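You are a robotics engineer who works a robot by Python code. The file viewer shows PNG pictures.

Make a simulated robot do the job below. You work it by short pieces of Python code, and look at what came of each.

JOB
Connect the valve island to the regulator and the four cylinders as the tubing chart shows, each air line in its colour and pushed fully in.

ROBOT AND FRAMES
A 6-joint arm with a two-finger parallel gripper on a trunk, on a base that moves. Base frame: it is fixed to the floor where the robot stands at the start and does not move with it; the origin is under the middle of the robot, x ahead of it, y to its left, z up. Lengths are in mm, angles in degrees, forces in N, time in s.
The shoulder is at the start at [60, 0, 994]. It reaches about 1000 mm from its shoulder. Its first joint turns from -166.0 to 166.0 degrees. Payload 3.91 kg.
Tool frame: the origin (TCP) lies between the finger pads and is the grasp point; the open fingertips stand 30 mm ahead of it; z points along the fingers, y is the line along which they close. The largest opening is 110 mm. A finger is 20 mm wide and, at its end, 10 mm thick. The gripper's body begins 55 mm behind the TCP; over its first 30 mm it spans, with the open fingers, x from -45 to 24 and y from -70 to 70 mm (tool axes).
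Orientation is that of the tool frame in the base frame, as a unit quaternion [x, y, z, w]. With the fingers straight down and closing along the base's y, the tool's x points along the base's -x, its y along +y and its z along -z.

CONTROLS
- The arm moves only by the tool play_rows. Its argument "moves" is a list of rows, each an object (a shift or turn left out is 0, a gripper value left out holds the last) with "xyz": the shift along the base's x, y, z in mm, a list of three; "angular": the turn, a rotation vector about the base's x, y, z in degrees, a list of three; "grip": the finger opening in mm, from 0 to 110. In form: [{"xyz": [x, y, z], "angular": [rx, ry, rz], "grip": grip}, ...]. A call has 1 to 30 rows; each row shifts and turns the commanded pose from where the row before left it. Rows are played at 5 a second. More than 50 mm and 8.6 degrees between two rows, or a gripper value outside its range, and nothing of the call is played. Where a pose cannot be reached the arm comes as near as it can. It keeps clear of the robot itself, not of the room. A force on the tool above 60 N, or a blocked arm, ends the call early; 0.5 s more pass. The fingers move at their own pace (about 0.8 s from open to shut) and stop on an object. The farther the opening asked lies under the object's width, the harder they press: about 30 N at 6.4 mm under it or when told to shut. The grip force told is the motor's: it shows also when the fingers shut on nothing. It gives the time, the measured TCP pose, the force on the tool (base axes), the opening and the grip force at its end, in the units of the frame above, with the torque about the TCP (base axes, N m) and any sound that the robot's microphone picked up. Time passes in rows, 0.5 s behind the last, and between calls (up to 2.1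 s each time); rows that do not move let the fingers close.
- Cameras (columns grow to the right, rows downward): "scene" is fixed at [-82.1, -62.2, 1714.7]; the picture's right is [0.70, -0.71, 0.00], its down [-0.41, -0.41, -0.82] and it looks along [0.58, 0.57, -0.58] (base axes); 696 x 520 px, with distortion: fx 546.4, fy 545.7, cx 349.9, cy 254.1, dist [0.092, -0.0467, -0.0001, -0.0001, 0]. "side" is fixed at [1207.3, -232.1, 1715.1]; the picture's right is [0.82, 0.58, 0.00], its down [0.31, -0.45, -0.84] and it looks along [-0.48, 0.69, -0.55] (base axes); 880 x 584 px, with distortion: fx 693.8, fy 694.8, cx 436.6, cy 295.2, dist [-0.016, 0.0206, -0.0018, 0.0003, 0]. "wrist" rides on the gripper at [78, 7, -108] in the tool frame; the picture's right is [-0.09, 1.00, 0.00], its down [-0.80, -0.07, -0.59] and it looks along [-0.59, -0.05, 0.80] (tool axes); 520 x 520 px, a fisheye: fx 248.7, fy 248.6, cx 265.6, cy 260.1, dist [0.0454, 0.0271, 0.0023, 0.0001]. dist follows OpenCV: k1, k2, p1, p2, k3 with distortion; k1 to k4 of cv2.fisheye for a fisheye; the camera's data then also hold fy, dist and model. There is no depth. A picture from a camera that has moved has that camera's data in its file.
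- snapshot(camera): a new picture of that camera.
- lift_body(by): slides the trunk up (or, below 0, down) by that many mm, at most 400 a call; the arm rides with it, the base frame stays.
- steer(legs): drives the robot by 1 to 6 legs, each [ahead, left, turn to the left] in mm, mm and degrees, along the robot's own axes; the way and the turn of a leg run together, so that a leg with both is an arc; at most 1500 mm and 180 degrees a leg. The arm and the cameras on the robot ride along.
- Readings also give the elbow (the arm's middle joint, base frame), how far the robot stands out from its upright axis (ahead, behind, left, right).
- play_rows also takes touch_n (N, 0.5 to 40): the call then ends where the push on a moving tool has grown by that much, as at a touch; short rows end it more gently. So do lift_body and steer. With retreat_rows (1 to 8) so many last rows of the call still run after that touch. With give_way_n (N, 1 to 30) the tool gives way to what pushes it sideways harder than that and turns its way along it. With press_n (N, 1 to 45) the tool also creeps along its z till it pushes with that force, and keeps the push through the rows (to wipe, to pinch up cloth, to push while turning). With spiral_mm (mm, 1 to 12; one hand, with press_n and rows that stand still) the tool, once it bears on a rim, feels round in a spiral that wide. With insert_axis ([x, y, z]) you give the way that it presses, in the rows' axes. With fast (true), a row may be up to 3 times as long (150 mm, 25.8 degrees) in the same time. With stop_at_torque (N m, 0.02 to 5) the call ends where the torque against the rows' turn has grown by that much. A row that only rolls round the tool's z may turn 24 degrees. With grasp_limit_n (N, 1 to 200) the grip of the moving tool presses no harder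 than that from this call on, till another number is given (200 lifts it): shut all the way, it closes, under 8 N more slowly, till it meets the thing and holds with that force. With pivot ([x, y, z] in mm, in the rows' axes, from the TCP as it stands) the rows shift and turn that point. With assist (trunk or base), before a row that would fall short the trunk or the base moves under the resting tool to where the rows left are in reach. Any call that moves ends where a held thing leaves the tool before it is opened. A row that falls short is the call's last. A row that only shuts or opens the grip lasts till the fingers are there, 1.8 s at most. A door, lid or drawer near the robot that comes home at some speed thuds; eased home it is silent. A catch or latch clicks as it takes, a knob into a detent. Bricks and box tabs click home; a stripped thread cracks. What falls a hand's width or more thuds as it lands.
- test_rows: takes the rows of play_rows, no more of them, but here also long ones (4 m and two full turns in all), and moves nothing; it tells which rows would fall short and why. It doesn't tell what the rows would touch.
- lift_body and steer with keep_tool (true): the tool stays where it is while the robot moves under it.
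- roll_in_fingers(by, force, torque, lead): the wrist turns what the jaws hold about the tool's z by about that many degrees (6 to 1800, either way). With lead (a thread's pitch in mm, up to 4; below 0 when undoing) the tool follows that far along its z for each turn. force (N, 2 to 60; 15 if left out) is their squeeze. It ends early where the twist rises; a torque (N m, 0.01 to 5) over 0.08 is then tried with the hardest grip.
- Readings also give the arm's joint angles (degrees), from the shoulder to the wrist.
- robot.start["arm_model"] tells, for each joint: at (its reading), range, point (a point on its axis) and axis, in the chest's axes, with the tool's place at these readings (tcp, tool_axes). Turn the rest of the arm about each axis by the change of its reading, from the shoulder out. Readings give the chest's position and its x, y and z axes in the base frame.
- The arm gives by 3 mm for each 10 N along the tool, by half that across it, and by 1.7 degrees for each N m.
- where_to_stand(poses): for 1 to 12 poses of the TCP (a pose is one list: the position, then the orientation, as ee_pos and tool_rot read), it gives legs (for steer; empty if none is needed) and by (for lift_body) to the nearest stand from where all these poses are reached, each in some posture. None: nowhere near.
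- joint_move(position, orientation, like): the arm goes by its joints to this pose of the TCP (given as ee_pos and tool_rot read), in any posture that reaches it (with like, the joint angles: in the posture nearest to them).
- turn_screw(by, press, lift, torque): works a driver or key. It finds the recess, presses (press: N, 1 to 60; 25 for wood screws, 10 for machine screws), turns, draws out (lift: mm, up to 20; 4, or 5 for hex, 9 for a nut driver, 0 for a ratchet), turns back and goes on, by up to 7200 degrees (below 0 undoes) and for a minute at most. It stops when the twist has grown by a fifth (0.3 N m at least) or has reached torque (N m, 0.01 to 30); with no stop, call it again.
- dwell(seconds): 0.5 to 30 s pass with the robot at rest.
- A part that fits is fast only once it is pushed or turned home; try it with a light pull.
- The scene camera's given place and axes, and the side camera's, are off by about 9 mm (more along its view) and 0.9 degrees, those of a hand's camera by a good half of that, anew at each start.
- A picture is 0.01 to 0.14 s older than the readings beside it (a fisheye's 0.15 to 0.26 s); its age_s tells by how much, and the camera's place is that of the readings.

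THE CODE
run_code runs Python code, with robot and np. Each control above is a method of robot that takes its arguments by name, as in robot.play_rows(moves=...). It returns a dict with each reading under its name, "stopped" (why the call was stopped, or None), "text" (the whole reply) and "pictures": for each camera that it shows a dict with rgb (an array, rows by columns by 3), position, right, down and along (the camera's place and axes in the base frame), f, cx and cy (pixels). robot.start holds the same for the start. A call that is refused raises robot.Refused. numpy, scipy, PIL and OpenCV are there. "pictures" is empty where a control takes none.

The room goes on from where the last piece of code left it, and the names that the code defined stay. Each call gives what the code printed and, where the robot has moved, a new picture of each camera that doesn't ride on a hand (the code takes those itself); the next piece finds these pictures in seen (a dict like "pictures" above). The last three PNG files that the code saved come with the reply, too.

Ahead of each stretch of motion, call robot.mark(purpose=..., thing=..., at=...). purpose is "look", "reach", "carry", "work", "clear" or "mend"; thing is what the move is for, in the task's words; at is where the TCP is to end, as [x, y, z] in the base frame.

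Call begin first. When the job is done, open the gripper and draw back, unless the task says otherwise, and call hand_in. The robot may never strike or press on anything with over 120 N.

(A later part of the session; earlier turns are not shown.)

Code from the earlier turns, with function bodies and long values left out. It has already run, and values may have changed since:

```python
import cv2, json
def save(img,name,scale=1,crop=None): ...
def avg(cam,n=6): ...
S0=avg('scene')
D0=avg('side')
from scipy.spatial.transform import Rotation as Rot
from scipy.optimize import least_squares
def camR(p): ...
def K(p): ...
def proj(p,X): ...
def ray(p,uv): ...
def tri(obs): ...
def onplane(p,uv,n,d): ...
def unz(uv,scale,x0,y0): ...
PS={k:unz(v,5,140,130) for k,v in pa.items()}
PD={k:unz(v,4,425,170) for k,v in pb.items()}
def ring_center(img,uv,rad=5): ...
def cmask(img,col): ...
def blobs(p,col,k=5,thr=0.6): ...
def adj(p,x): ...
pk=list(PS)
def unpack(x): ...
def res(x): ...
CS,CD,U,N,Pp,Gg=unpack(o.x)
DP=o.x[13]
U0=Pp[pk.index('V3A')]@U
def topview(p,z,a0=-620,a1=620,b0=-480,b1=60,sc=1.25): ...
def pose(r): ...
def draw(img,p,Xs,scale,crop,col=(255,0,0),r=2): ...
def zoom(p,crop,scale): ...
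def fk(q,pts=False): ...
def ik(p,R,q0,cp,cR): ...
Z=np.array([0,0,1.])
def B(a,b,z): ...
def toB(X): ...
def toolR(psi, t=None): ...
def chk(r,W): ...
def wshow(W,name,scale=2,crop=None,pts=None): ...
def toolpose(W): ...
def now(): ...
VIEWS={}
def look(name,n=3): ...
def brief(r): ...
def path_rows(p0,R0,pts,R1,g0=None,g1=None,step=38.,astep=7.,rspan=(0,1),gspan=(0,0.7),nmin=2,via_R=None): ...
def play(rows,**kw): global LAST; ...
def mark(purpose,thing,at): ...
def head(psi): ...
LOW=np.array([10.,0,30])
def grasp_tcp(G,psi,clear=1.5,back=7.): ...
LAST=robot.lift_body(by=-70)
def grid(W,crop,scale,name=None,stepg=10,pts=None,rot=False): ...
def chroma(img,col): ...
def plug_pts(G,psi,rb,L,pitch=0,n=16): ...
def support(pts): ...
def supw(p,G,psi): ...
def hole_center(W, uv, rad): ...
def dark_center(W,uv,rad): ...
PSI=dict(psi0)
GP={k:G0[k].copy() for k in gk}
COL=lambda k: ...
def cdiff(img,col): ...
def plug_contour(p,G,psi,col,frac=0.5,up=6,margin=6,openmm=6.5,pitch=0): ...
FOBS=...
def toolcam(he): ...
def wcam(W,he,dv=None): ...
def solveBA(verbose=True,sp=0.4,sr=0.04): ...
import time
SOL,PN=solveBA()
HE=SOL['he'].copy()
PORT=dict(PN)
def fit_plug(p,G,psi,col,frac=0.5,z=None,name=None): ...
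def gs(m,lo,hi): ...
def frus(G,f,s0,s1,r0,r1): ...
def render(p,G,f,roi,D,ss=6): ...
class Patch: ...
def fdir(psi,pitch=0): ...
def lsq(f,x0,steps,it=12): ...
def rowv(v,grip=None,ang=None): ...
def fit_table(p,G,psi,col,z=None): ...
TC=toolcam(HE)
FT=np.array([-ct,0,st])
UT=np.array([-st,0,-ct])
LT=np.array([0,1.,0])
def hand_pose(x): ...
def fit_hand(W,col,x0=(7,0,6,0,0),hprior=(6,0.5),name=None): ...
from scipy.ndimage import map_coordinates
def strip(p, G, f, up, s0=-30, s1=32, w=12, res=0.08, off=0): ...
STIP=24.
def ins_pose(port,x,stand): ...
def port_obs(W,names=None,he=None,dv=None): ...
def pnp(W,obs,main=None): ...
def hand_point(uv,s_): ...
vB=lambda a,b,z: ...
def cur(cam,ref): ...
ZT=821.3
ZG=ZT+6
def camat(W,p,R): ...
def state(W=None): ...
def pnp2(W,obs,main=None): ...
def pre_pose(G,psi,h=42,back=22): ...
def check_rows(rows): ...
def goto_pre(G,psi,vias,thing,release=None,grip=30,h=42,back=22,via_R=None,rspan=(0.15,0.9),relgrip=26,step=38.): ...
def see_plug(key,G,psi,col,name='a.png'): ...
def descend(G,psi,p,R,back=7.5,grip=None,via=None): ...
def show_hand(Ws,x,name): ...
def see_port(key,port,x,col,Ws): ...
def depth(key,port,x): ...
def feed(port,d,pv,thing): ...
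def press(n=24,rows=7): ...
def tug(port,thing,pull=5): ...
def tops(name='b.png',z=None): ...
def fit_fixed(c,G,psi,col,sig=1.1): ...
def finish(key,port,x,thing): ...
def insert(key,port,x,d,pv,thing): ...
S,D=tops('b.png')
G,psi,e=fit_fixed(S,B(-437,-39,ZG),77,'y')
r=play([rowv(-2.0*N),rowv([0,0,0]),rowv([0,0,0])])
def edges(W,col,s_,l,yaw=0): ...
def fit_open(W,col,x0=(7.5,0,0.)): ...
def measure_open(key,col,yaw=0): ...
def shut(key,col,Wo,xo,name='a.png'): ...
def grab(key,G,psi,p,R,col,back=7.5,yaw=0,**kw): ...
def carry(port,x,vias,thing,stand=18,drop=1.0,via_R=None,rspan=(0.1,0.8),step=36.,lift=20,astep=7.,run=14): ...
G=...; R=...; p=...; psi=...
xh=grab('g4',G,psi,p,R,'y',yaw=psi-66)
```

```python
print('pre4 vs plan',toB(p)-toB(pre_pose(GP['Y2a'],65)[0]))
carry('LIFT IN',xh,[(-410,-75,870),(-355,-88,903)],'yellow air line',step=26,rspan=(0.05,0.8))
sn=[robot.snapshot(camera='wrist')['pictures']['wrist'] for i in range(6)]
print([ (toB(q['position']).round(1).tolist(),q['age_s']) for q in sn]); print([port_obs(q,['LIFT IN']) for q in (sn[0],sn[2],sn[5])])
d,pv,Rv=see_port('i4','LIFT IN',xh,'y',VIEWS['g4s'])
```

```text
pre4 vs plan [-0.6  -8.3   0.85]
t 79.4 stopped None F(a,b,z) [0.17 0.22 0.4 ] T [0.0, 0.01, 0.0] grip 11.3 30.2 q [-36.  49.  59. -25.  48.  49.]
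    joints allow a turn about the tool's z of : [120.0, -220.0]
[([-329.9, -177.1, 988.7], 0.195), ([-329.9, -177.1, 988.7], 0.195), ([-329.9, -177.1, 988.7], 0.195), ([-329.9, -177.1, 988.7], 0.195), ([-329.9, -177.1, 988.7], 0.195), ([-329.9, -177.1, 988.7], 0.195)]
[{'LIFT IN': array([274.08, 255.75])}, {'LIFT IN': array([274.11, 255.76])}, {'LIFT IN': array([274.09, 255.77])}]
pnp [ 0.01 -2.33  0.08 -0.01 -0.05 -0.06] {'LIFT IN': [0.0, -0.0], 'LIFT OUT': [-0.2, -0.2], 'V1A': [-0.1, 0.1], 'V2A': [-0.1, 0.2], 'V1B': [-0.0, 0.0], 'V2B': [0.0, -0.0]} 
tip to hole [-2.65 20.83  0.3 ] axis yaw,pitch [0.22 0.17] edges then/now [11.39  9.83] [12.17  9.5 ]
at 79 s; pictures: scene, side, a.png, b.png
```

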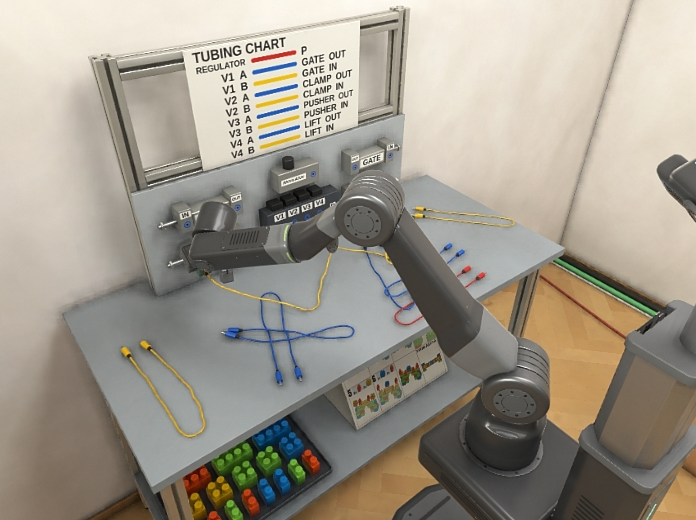

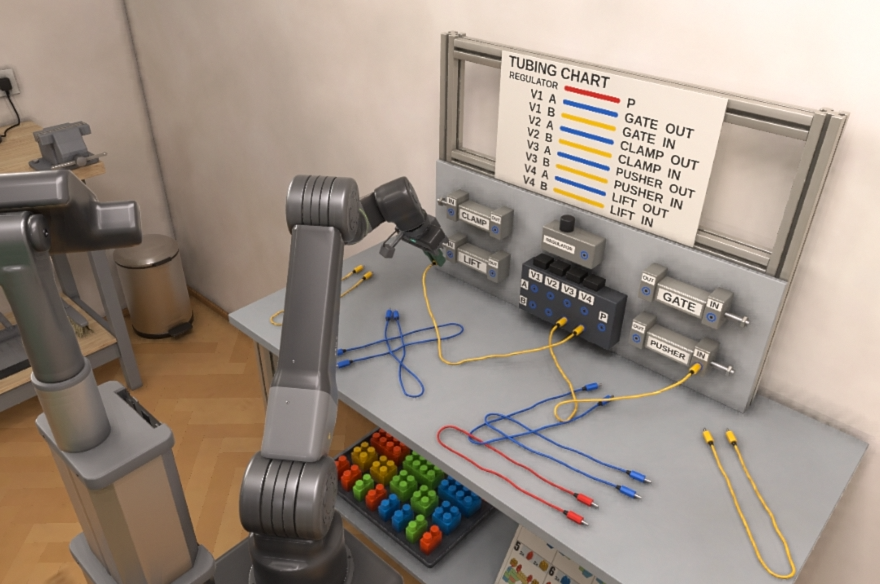

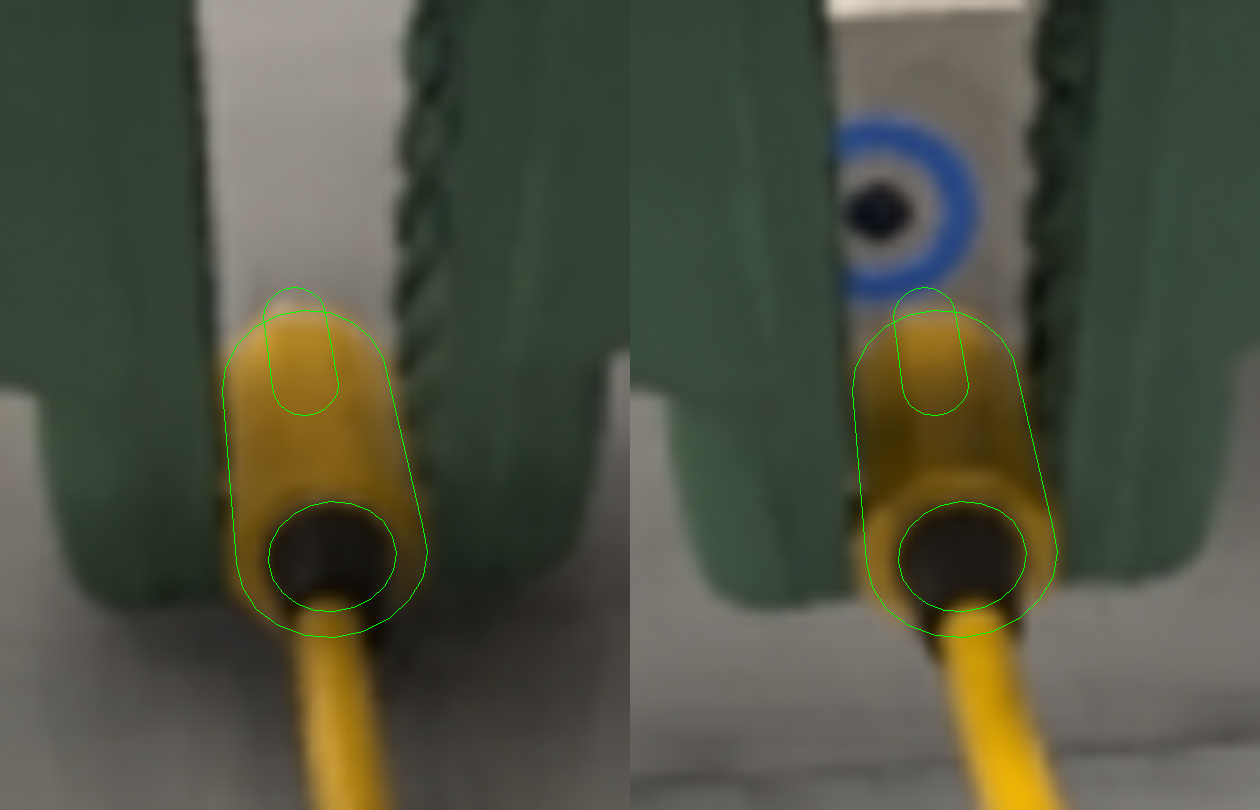

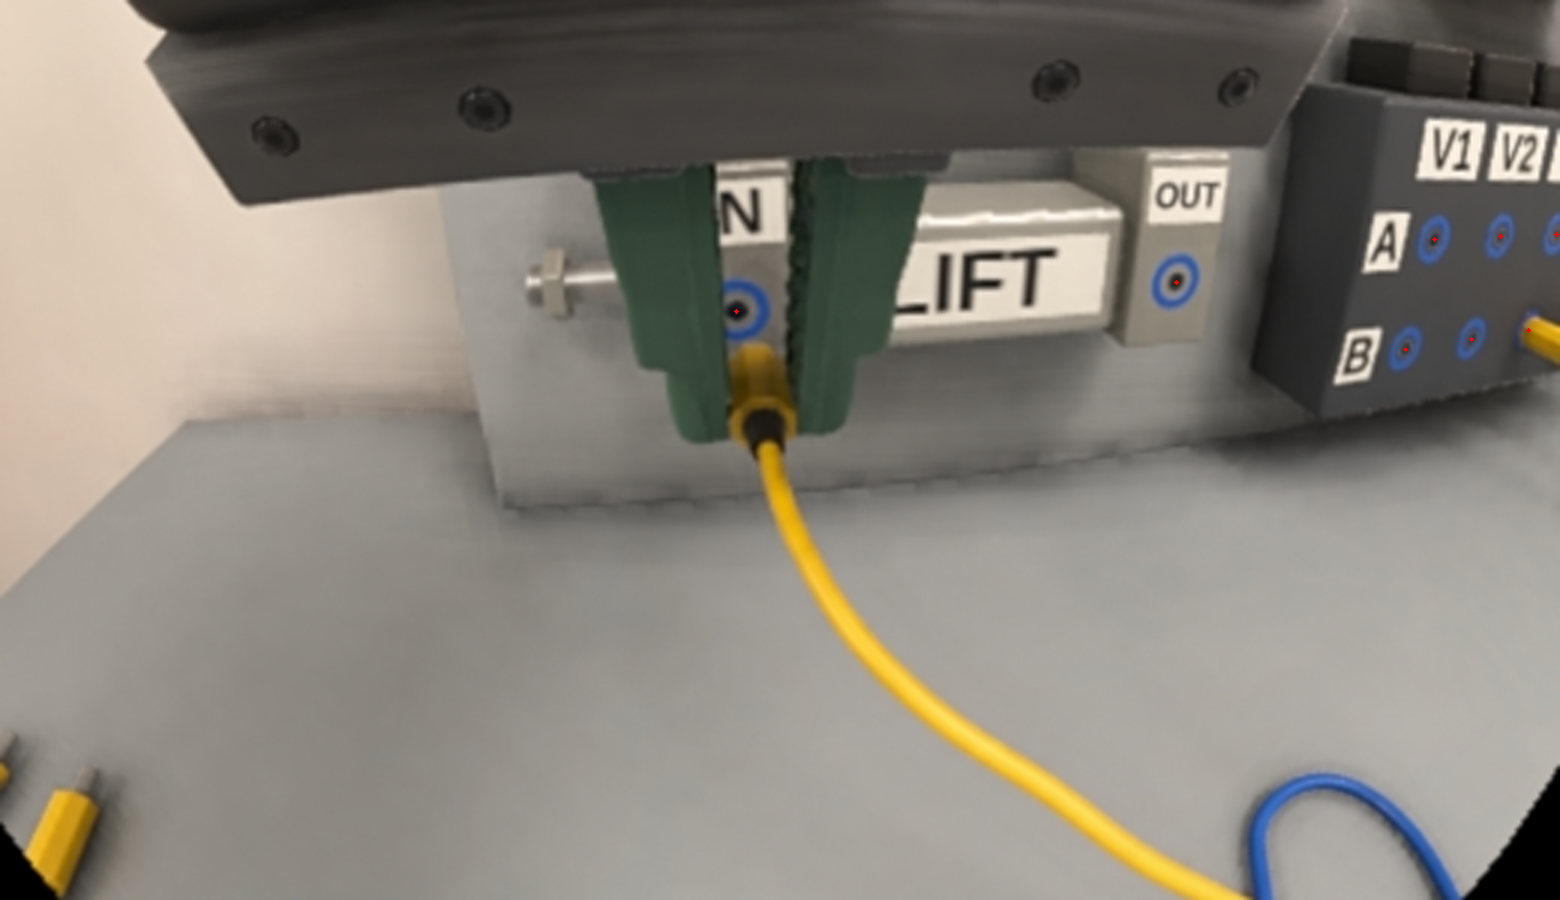

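```python
q=robot.snapshot(camera='wrist')['pictures']['wrist']; print(toB(q['position']),q['age_s'],port_obs(q,['LIFT IN']))
d,pv,Rv=see_port('i4','LIFT IN',xh,'y',VIEWS['g4s'])
import os; os.remove('a.png'); os.remove('b.png')
```

```text
[-329.87 -177.08  988.7 ] 0.195 {'LIFT IN': array([274.09, 255.77])}
pnp [-0.   -2.34  0.08 -0.01 -0.05 -0.06] {'LIFT IN': [0.0, -0.0], 'LIFT OUT': [-0.2, -0.2], 'V1A': [-0.1, 0.1], 'V2A': [-0.1, 0.2], 'V1B': [-0.0, 0.0], 'V2B': [0.0, -0.0]} 
tip to hole [-2.64 20.84  0.3 ] axis yaw,pitch [0.22 0.17] edges then/now [11.39  9.83] [12.18  9.51]
at 79 s; pictures: none, as the robot has not moved
```

```python
def tug(port,thing,pull=5.5):
    F=min(max(-np.dot(LAST['contact_force'],N),23),26); L=(F+pull)*0.405; p,R=state(); mark('work','light pull on '+thing+' in '+port,p)
    return play([rowv(-L*w*N) for w in(.4,.4,.2)]+[rowv([0,0,0])]*2)
def feed(port,d,pv,thing):
    mark('work','push '+thing+' into '+port,pv+vB(d[0],d[1]+12,d[2]))
    run=(d[1]-4)/3
    rows=[rowv(vB(d[0]*w,run,d[2]*w)) for w in(.6,.4,0)]+[rowv(2.2*N)]*8
    return play(rows,touch_n=6)
print(insert('i4','LIFT IN',xh,d+[0,-1.5,0],pv,'yellow air line'))
S,D=tops('b.png')
```

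```text
t 81.5 stopped stopped in row 8: the force on the tool changed by as much as was asked; the commanded pose now lies on the row's line, as far along as the tool got F(a,b,z) [ 0.58 -1.34 -0.5 ] T [-0.03, -0.02, -0.01] grip 11.3 30.2 q [-35.  52.  54. -24.  50.  47.]
    joints allow a turn about the tool's z of : [120.0, -220.0]
    stopped in row 8 : the force on the tool changed by as much as was asked; the commanded pose now lies on the row's line, as far along as the tool got
   tip vs hole [-0.74  2.84 -2.07] ['LIFT OUT', 'V1A', 'V1B', 'V2B']
NOT ENTERED
False
at 82 s; pictures: scene, side, a.png, b.png
```

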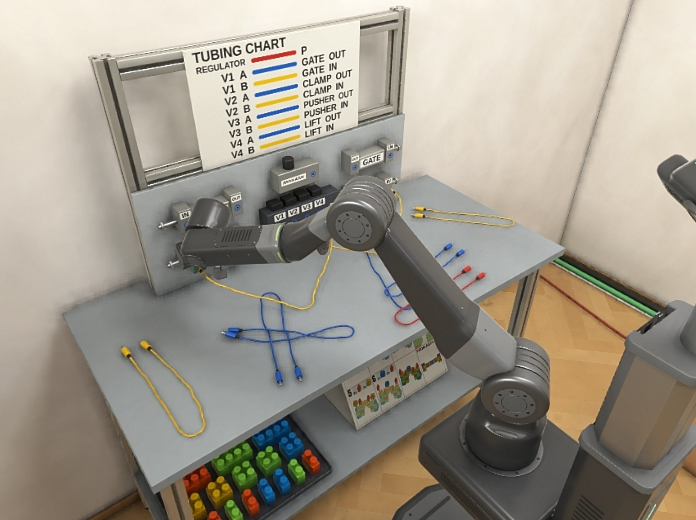

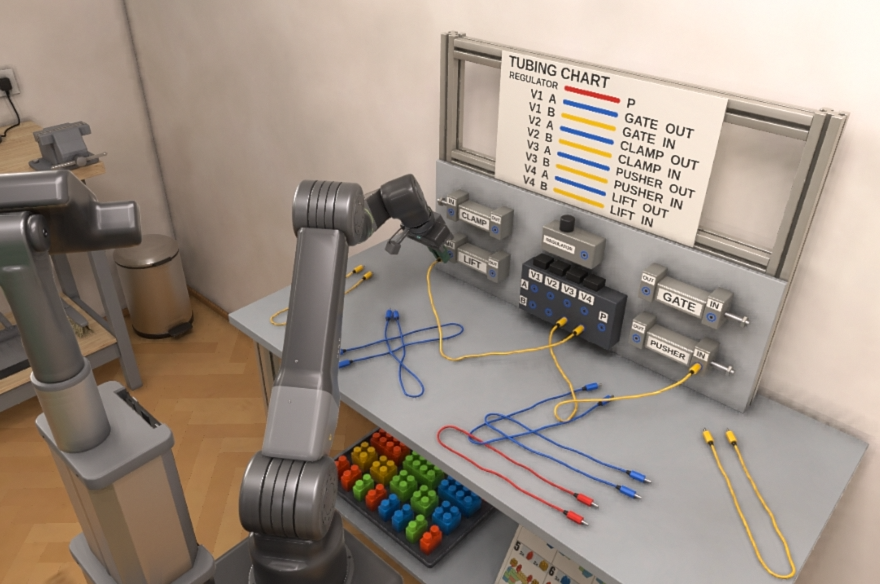

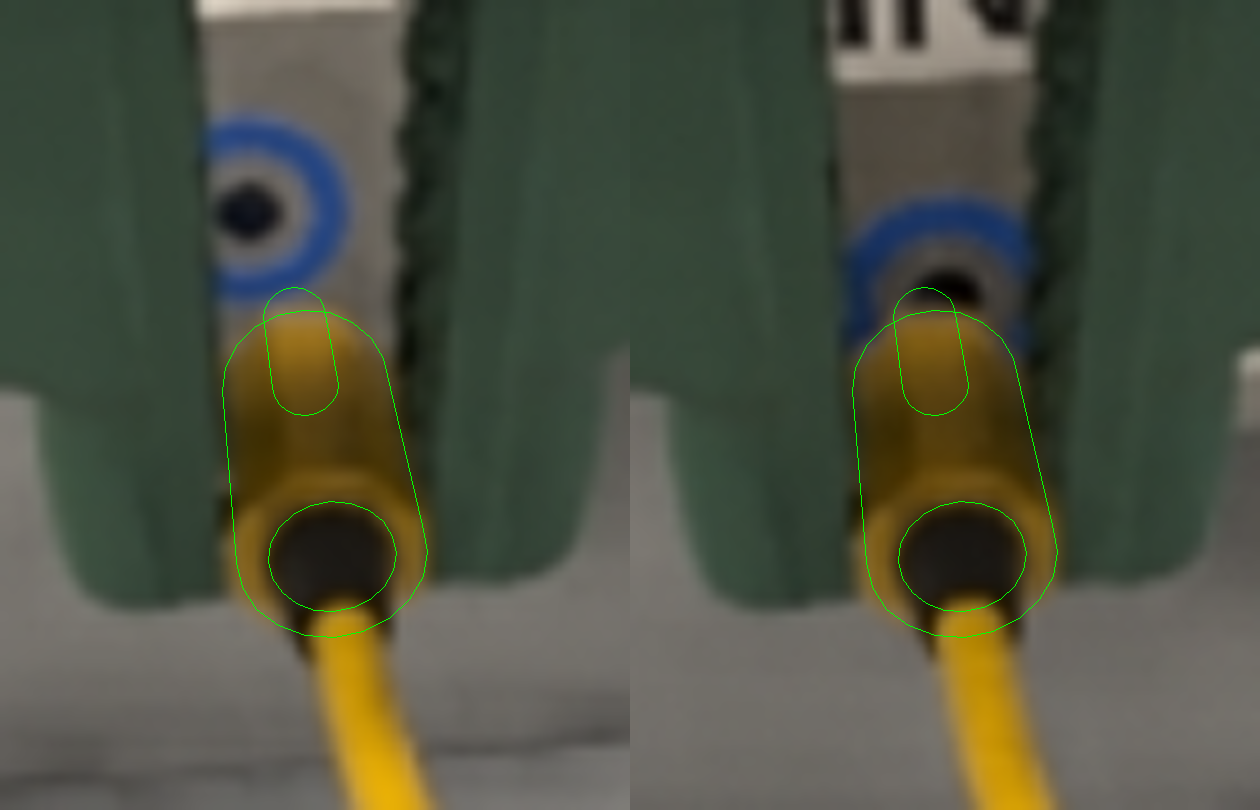

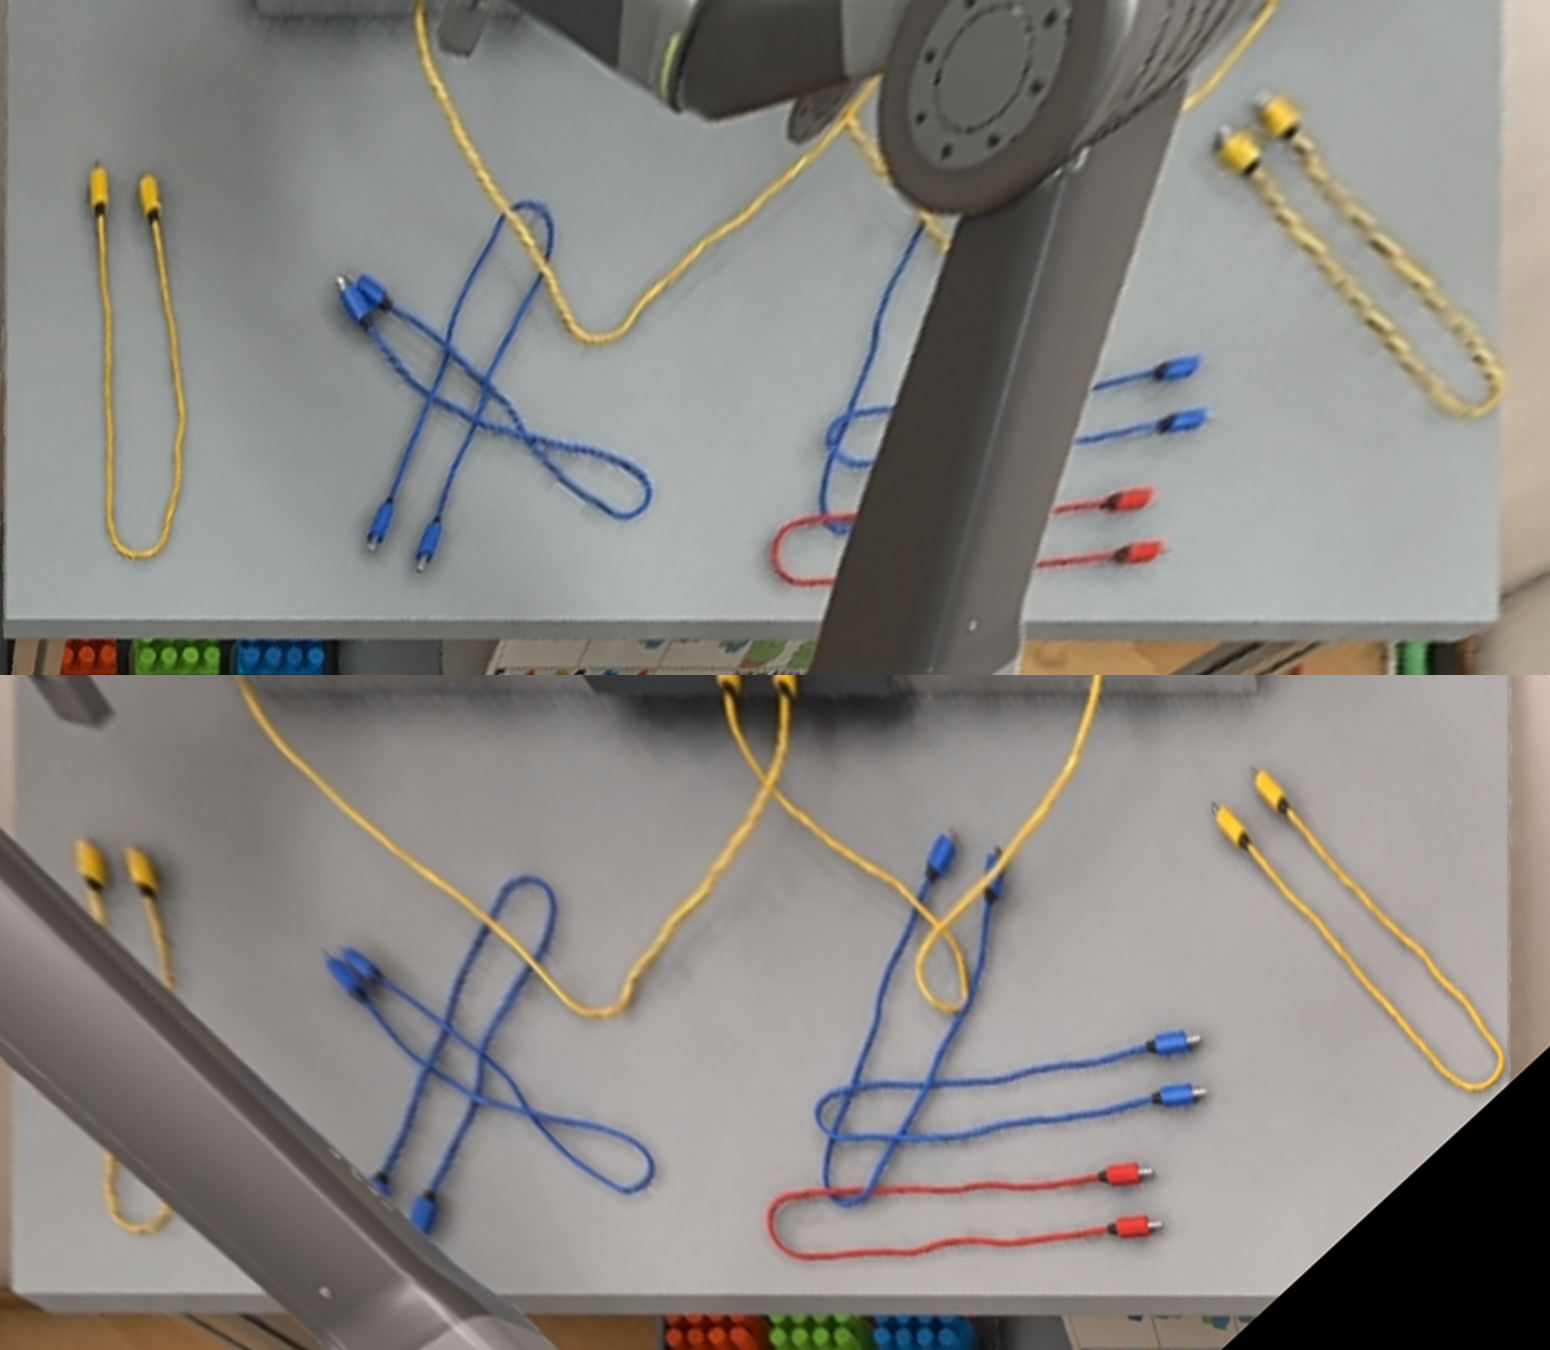

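```python
play([rowv(vB(0.8,0,0.7)),rowv(vB(0.6,0.4,0.6))]+[rowv(2.0*N)]*6,touch_n=6)
print(finish('i4','LIFT IN',xh,'yellow air line'))
```

```text
t 83.7 stopped stopped in row 8: the force on the tool changed by as much as was asked; the commanded pose now lies on the row's line, as far along as the tool got F(a,b,z) [-0.79 -0.91  1.8 ] T [-0.01, 0.03, 0.03] grip 11.3 29.8 q [-34.  52.  52. -23.  51.  45.]
    joints allow a turn about the tool's z of : [120.0, -210.0]
    stopped in row 8 : the force on the tool changed by as much as was asked; the commanded pose now lies on the row's line, as far along as the tool got
   tip vs hole [ 0.86  9.19 -0.2 ] ['LIFT OUT', 'V1A', 'V1B']
t 85.3 stopped None F(a,b,z) [  0.62 -23.22  -2.3 ] T [-0.58, 0.06, -0.03] grip 11.4 30.0 q [-34.  54.  49. -21.  53.  43.]
    mean force : [-1.52, -14.18, -1.97]
    joints allow a turn about the tool's z of : [120.0, -210.0]
    heard : snap
   tip vs hole [ 1.29 14.82 -1.02] ['LIFT OUT', 'V1A', 'V1B']
t 86.4 stopped None F(a,b,z) [-1.62  4.63 -0.7 ] T [0.1, 0.07, 0.1] grip 11.3 30.3 q [-34.  53.  52. -23.  50.  45.]
    mean force : [-1.8, 4.34, -0.23]
    joints allow a turn about the tool's z of : [120.0, -210.0]
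   tip vs hole [ 0.98 15.   -0.39] ['LIFT OUT', 'V1A', 'V1B']
True
at 86 s; pictures: scene, side, a.png
```

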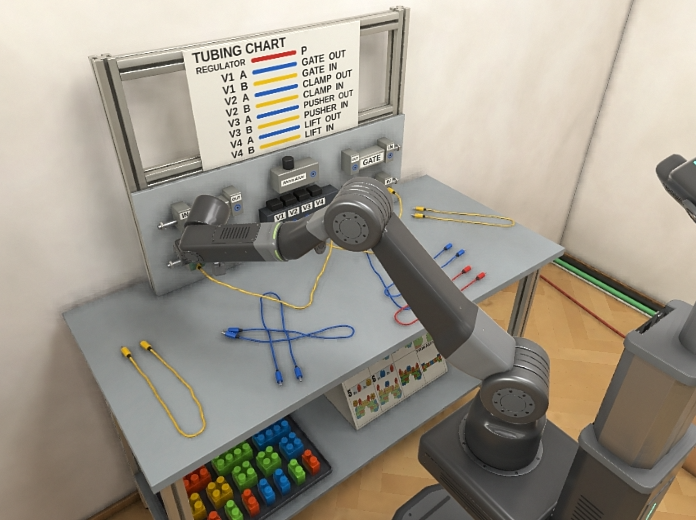

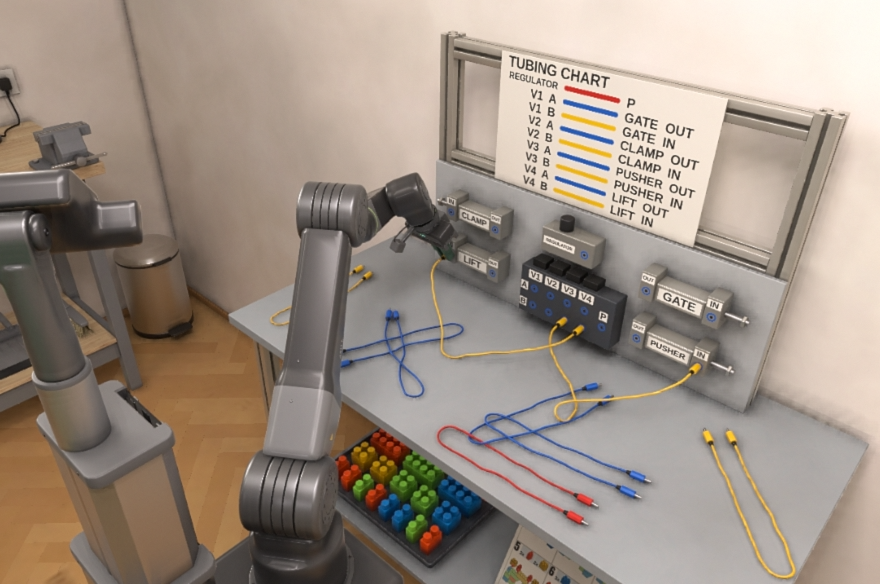

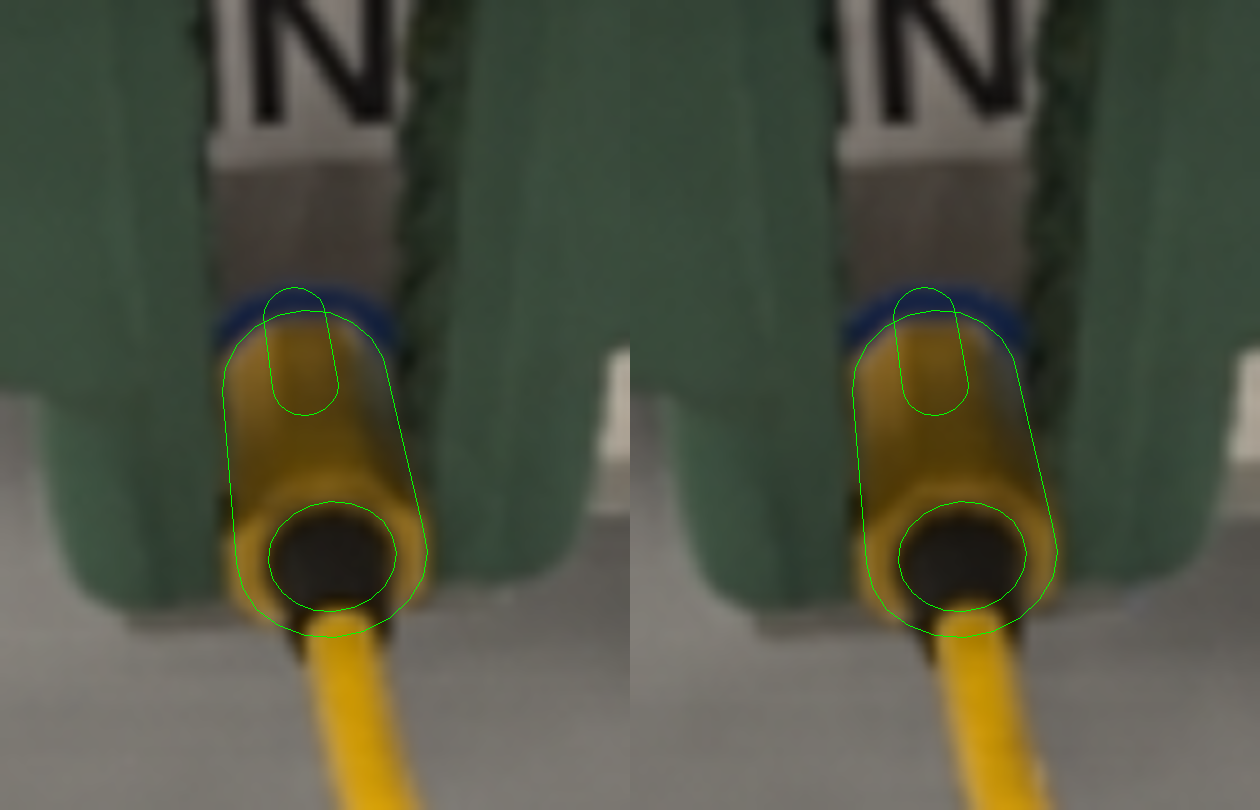

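```python
OB={}
occupied={'V3B':['i1b','i1c','i1d','i1e','pre2','g2o','g2s','i2','i2f','i2p','i2t','pre3','i3','i3f','i3p','i3t','i3u','i4','i4f','i4p','i4t','pre4']}
settled=['i1b','i1c','i1d','i1e','i2f','i2p','i2t','i3f','i3p','i3t','i3u','i4f','i4p','i4t','g1b','h1','g2s','g4s']
loose=['pre1','i1','pre2','i2','i3','pre4','i4']
for v in settled+loose:
    ob=port_obs(VIEWS[v])
    if v in occupied['V3B']: ob.pop('V3B',None)
    if v[:2]=='i2' and v!='i2': ob.pop('PUSHER IN',None)
    if v[:2]=='i3' and v!='i3' or v[:2]=='i4': ob.pop('V4B',None)
    if v[:2]=='i4' and v!='i4': ob.pop('LIFT IN',None)
    if v[:2]=='i3': ob.pop('GATE IN',None); ob.pop('PUSHER IN',None)
    if len(ob)>=2: OB[v]=ob
vs=list(OB); nv=len(vs)
PB0=np.array([toB(PORT[k]) for k in pk]); ix={k:i for i,k in enumerate(pk)}
from scipy.sparse import lil_matrix
def unp(x):
    he=x[:6]; pl=x[6:8]; PB=PB0.copy(); PB[:,[0,2]]+=x[8:44].reshape(-1,2); PB[:,1]+=pl[1]+np.radians(pl[0])*PB[:,0]
    X=(PB[:,:1]+U0)*U+(PB[:,1:2]+DP)*N+PB[:,2:]*Z
    return he,PB,X,x[44:56],x[56:59],x[59:].reshape(-1,6)
def fb(x):
    he,PB,X,fc,fg,dv=unp(x); r=[]
    for i,v in enumerate(vs):
        ks=list(OB[v]); r.append((proj(wcam(VIEWS[v],he,dv[i]),X[[ix[k] for k in ks]])-[OB[v][k] for k in ks]).ravel()/0.15)
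        r.append(dv[i]/np.array(([0.8]*3+[0.1]*3) if v in settled else [2.5]*3+[0.25]*3))
    r.append((proj(adj(S0,fc[:6]),X)-[PS[k] for k in pk]).ravel()/0.12); r.append((proj(adj(D0,fc[6:]),X)-[PD[k] for k in pk]).ravel()/0.12)
    r.append(np.r_[(fc-np.r_[SOL['S'],SOL['D']])/np.array(([3]*3+[.12]*3)*2),(he-SOL['he'])/np.array([1,1,1.5,.15,.15,.15]),fg/.5])
    tc=toolcam(he); r.append(np.concatenate([(proj(tc,[np.sign(xx)*(10+fg[0]),sy*(w/2+fg[1]),30+fg[2]])[0]-uv)/sg for w,(xx,sy),uv,sg in FOBS]))
    z={k:PB[ix[k],2] for k in pk}; a={k:PB[ix[k],0] for k in pk}
    r.append(np.r_[[z[k]-z['CLAMP IN'] for k in('CLAMP OUT','GATE IN','GATE OUT')],[z[k]-z['LIFT IN'] for k in('LIFT OUT','PUSHER IN','PUSHER OUT')],[z['V%dA'%i]-z['V1A'] for i in(2,3,4)],[z['V%dB'%i]-z['V1B'] for i in(2,3,4)],[a['V%dA'%i]-a['V%dB'%i] for i in(1,2,3,4)],[a['CLAMP '+e]-a['LIFT '+e] for e in('IN','OUT')],[a['GATE '+e]-a['PUSHER '+e] for e in('IN','OUT')]]/0.05)
    return np.concatenate(r)
x0=np.r_[HE,0,0,np.zeros(36),SOL['S'],SOL['D'],SOL['fg'],np.zeros(6*nv)]
t0=time.time(); so=least_squares(fb,x0,loss='soft_l1',f_scale=2,max_nfev=8); print(time.time()-t0,so.cost,len(so.fun))
he,PB,X,fc,fg,dv=unp(so.x); sd=np.sqrt(np.diag(np.linalg.inv(so.jac.T@so.jac)))
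print('he',he,HE,sd[:6],'plane',so.x[6:8],sd[6:8],'fg',fg)
for k in pk: print(k,PB[ix[k]],PB[ix[k]]-PB0[ix[k]])
for v,e in zip(vs,dv): print(v,len(OB[v]),np.r_[e[:3]@U,e[:3]@N,e[2]],e[3:])
```

```text
18.97459888458252 464.07885430149577 519
he [-3.94 -1.12  4.93  0.13 -0.01 -0.09] [-4.19 -0.95  5.21  0.12 -0.16 -0.12] [0.42 0.2  0.76 0.04 0.08 0.05] plane [-0.1   0.56] [0.06 0.74] fg [-0.3   0.96  0.07]
CLAMP IN [-323.57    4.76 1023.74] [-0.02  1.14  0.01]
CLAMP OUT [-195.13    4.26 1023.75] [-0.06  0.91 -0.01]
LIFT IN [-323.57    4.76  913.54] [0.02 1.14 0.06]
LIFT OUT [-195.17    4.26  913.55] [-0.06  0.91  0.12]
REG [  28.09    3.41 1046.88] [0.01 0.51 0.08]
GATE OUT [ 167.08    2.87 1023.74] [-0.04  0.26  0.  ]
GATE IN [ 295.58    2.38 1023.74] [0.   0.03 0.01]
PUSHER OUT [167.07   2.87 913.52] [-0.03  0.26  0.03]
PUSHER IN [295.57   2.38 913.55] [-0.04  0.03  0.05]
P [ 89.99   3.17 902.53] [-0.05  0.4   0.09]
V1A [-80.1    3.82 922.58] [ 0.02  0.7  -0.04]
V2A [-38.08   3.66 922.57] [-0.02  0.63 -0.05]
V3A [  3.94   3.5  922.58] [ 0.01  0.55 -0.07]
V4A [ 46.04   3.34 922.47] [-0.    0.48 -0.13]
V1B [-80.11   3.82 880.57] [ 0.02  0.7  -0.01]
V2B [-38.07   3.66 880.58] [-0.01  0.63 -0.01]
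V3B [  3.99   3.5  880.55] [ 0.04  0.55 -0.02]
V4B [ 46.04   3.34 880.58] [-0.01  0.48 -0.02]
i1b 8 [-0.28  0.05 -0.3 ] [-0.11  0.24  0.22]
i1c 9 [-0.38 -0.14 -0.47] [-0.14  0.08  0.08]
i1d 9 [ 0.57 -0.35 -0.94] [-0.37  0.01 -0.39]
i1e 9 [ 0.34 -0.06  0.22] [-0.01 -0.1  -0.15]
i2f 2 [ 0.07  0.01 -0.11] [-0.06 -0.22 -0.04]
i2p 2 [-0.09 -0.11 -0.02] [-0.04  0.02  0.23]
i2t 2 [-0.06 -0.05  0.02] [0.01 0.08 0.09]
i3f 8 [-0.04 -0.04  0.62] [ 0.27 -0.04  0.09]
i3p 8 [0.37 0.25 0.54] [ 0.15 -0.05 -0.18]
i3t 8 [-0.43 -0.22 -0.29] [-0.06  0.03  0.21]
i3u 8 [0.43 0.1  0.22] [ 0.02 -0.13 -0.16]
i4f 3 [ 0.07 -0.11 -0.07] [-0.05  0.1  -0.25]
i4p 3 [ 0.01 -0.02 -0.03] [0.01 0.04 0.04]
i4t 3 [ 0.06 -0.1  -0.06] [-0.03  0.05 -0.16]
g1b 3 [ 0.03 -0.02  0.05] [ 0.02 -0.07 -0.02]
h1 3 [ 0.01 -0.    0.01] [-0.01 -0.02  0.04]
g2s 3 [-0.15  0.08 -0.07] [-0.08  0.05  0.22]
pre1 8 [-0.03  0.14  0.13] [0.11 0.02 0.26]
i1 7 [-0.33  0.09  0.46] [0.46 0.08 0.44]
pre2 6 [-0.07  0.01 -0.07] [-0.12  0.11  0.1 ]
i2 4 [ 0.1  -0.07 -0.12] [-0.16 -0.02  0.07]
i3 4 [0.   0.13 0.29] [ 0.31 -0.08 -0.  ]
i4 6 [ 0.06 -0.13 -0.11] [-0.16 -0.02 -0.31]
at 86 s; pictures: none, as the robot has not moved
```

```python
def gn(f,x,it=4,eps=1e-3):
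    x=x.copy()
    for i in range(it):
        r=f(x); J=np.array([(f(x+eps*e)-r)/eps for e in np.eye(len(x))]).T
        d=np.zeros(len(x))
        for k in range(8):
            w=1/np.sqrt(1+((r+J@d)/2)**2) if (i or k) else np.ones(len(r))
            H=J.T@(J*w[:,None]); d=-np.linalg.solve(H,J.T@(w*r))
        x+=d
    r=f(x); return x,r,np.sqrt(np.diag(np.linalg.inv(H)))
xx_,rr,sd=gn(fb,x0,3); print((rr**2).sum()/2,np.abs(rr).max())
he,PB,X,fc,fg,dv=unp(xx_)
print('he',he,HE,sd[:6],'plane',xx_[6:8],sd[6:8],'fg',fg)
for k in pk: print(k,PB[ix[k]],PB[ix[k]]-PB0[ix[k]])
for v,e in zip(vs,dv): print(v,len(OB[v]),np.r_[e[:3]@U,e[:3]@N,e[2]],e[3:])
```

```text
299.6959993090795 9.107266028492708
he [-4.78 -0.95  5.31  0.14  0.03 -0.14] [-4.19 -0.95  5.21  0.12 -0.16 -0.12] [0.37 0.18 0.7  0.04 0.07 0.05] plane [-0.03  1.6 ] [0.06 0.67] fg [-0.45  0.85  0.07]
CLAMP IN [-324.31    5.37 1024.01] [-0.76  1.76  0.27]
CLAMP OUT [-195.75    5.05 1024.01] [-0.68  1.7   0.25]
LIFT IN [-324.32    5.37  913.72] [-0.73  1.76  0.25]
LIFT OUT [-195.76    5.05  913.72] [-0.65  1.7   0.29]
REG [  27.58    4.48 1047.28] [-0.5   1.59  0.48]
GATE OUT [ 166.79    4.13 1024.01] [-0.33  1.52  0.27]
GATE IN [ 295.41    3.81 1024.  ] [-0.17  1.46  0.28]
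PUSHER OUT [166.79   4.13 913.73] [-0.31  1.52  0.24]
PUSHER IN [295.42   3.81 913.73] [-0.19  1.46  0.23]
P [ 89.62   4.33 902.72] [-0.43  1.56  0.29]
V1A [-80.59   4.76 922.56] [-0.47  1.64 -0.06]
V2A [-38.56   4.65 922.56] [-0.5   1.62 -0.07]
V3A [  3.5    4.55 922.57] [-0.42  1.6  -0.07]
V4A [ 45.61   4.44 922.46] [-0.44  1.58 -0.13]
V1B [-80.59   4.76 880.6 ] [-0.46  1.64  0.02]
V2B [-38.54   4.65 880.6 ] [-0.48  1.62  0.01]
V3B [  3.53   4.55 880.59] [-0.42  1.6   0.02]
V4B [ 45.56   4.44 880.62] [-0.49  1.58  0.02]
i1b 8 [-0.73  0.64 -0.37] [-0.09  0.17  0.03]
i1c 9 [-0.85  0.17 -0.55] [-0.03 -0.01 -0.11]
i1d 9 [ 0.82 -0.73 -1.14] [-0.07 -0.05 -0.09]
i1e 9 [ 0.31 -0.21  0.41] [-0.08 -0.07 -0.02]
i2f 2 [ 0.97  0.05 -0.07] [-0.01 -0.02  0.03]
i2p 2 [-0.73 -0.18  0.31] [ 0.   -0.01  0.01]
i2t 2 [-0.12  0.05  0.64] [0.01 0.01 0.01]
i3f 8 [-0.15 -0.2   1.24] [-0.02 -0.04  0.08]
i3p 8 [0.39 0.59 0.7 ] [ 0.04 -0.02  0.02]
i3t 8 [-0.87 -0.32 -0.2 ] [ 0.03 -0.04  0.  ]
i3u 8 [0.6  0.42 0.27] [ 0.02 -0.07  0.12]
i4f 3 [ 0.69 -0.56 -0.85] [ 0.01  0.   -0.02]
i4p 3 [ 0.06  0.27 -0.19] [ 0.04  0.05 -0.02]
i4t 3 [ 0.04 -0.7  -0.46] [ 0.    0.01 -0.  ]
g1b 3 [0.16 0.14 0.14] [ 0.02 -0.   -0.01]
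h1 3 [ 0.36  0.45 -0.06] [ 0.01 -0.01  0.01]
g2s 3 [-0.88  0.05 -0.31] [ 0.01  0.05 -0.01]
pre1 8 [-0.15  1.75  0.2 ] [ 0.05  0.07 -0.07]
i1 7 [-1.24 -0.66  1.42] [-0.01  0.09  0.15]
pre2 6 [-0.39  0.71 -0.32] [-0.12  0.13 -0.1 ]
i2 4 [ 1.76 -1.37  0.31] [0.   0.11 0.04]
i3 4 [-0.28  0.55  0.74] [ 0.   -0.06 -0.03]
i4 6 [-0.39 -2.2  -0.07] [ 0.1   0.03 -0.02]
at 86 s; pictures: none, as the robot has not moved
```

```python
HE_old,PORT_old=HE.copy(),dict(PORT)
HE=he.copy(); TC=toolcam(HE); PORT={k:X[ix[k]] for k in pk}; CS=adj(S0,fc[:6]); CD=adj(D0,fc[6:])
for v,port,og in [('i1e','V3B','g1b'),('i2t','PUSHER IN','g2o'),('i3u','V4B','g3o'),('i4t','LIFT IN','g4o')]:
    xo,e=fit_open(VIEWS[og],'y',(7.5,1,10 if og=='g4o' else 0)); sv={'g1b':'h1'}.get(og,og[:2]+'s')
    dd=edges(VIEWS[sv],'y',xo[0],-.2)-edges(VIEWS[og],'y',*xo); x=np.array([xo[0],-0.2,6+dd.mean(),0.2,np.degrees((dd[0]-dd[1])/24)])
    i=vs.index(v); p,R=toolpose(VIEWS[v]); p=p+dv[i,:3]; R=Rot.from_rotvec(np.radians(dv[i,3:])).as_matrix()@R
    G,f=hand_pose(x); print(v,x,toB(p+R@(G+STIP*f))-toB(PORT[port]),toB(p+R@(G+12*f))-toB(PORT[port]),edges(VIEWS[v],'y',xo[0],-.2))
c=wcam(VIEWS['pre3'],HE)
def rect(c,a0,a1,b0,b1,z,sc):
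    im=topview(c,z,a0,a1,b0,b1,sc).copy()
    for a in range(int(a0//10+1)*10,int(a1),10): cv2.line(im,(int((a-a0)*sc),0),(int((a-a0)*sc),8),(255,0,0),1); cv2.putText(im,str(a),(int((a-a0)*sc)-16,20),0,0.35,(255,0,0),1)
    for b in range(int(b0//10+1)*10,int(b1),10): cv2.line(im,(0,int((b1-b)*sc)),(8,int((b1-b)*sc)),(255,0,0),1); cv2.putText(im,str(b),(10,int((b1-b)*sc)+4),0,0.35,(255,0,0),1)
    return im
S=cur(avg('scene',6),CS); D=cur(avg('side',6),CD)
t=[rect(q,-385,-275,-250,-145,ZG,6) for q in (c,wcam(VIEWS['low'],HE),S,D)]
save(np.vstack([np.hstack(t[:2]),np.hstack(t[2:])]),'a.png')
save(rect(wcam(VIEWS['stand'],HE),-400,-60,-400,-90,ZG-3,4),'b.png')
```

```text
i1e [ 8.06 -0.2   6.57  0.2   0.57] [-0.02 11.27  0.23] [ 0.08 -0.73  0.22] [12.66 10.77]
i2t [ 8.06 -0.2   5.66  0.2   0.2 ] [-0.22 11.34  0.67] [-0.2  -0.66  0.54] [11.28  9.89]
i3u [ 8.1  -0.2   5.84  0.2  -0.05] [-0.01 11.43 -0.38] [-0.02 -0.57 -0.42] [12.05  9.63]
i4t [ 7.7  -0.2   5.47  0.2  -0.36] [ 1.17 14.45 -0.54] [ 1.16  2.45 -0.56] [10.79  9.21]
at 86 s; pictures: a.png, b.png
```

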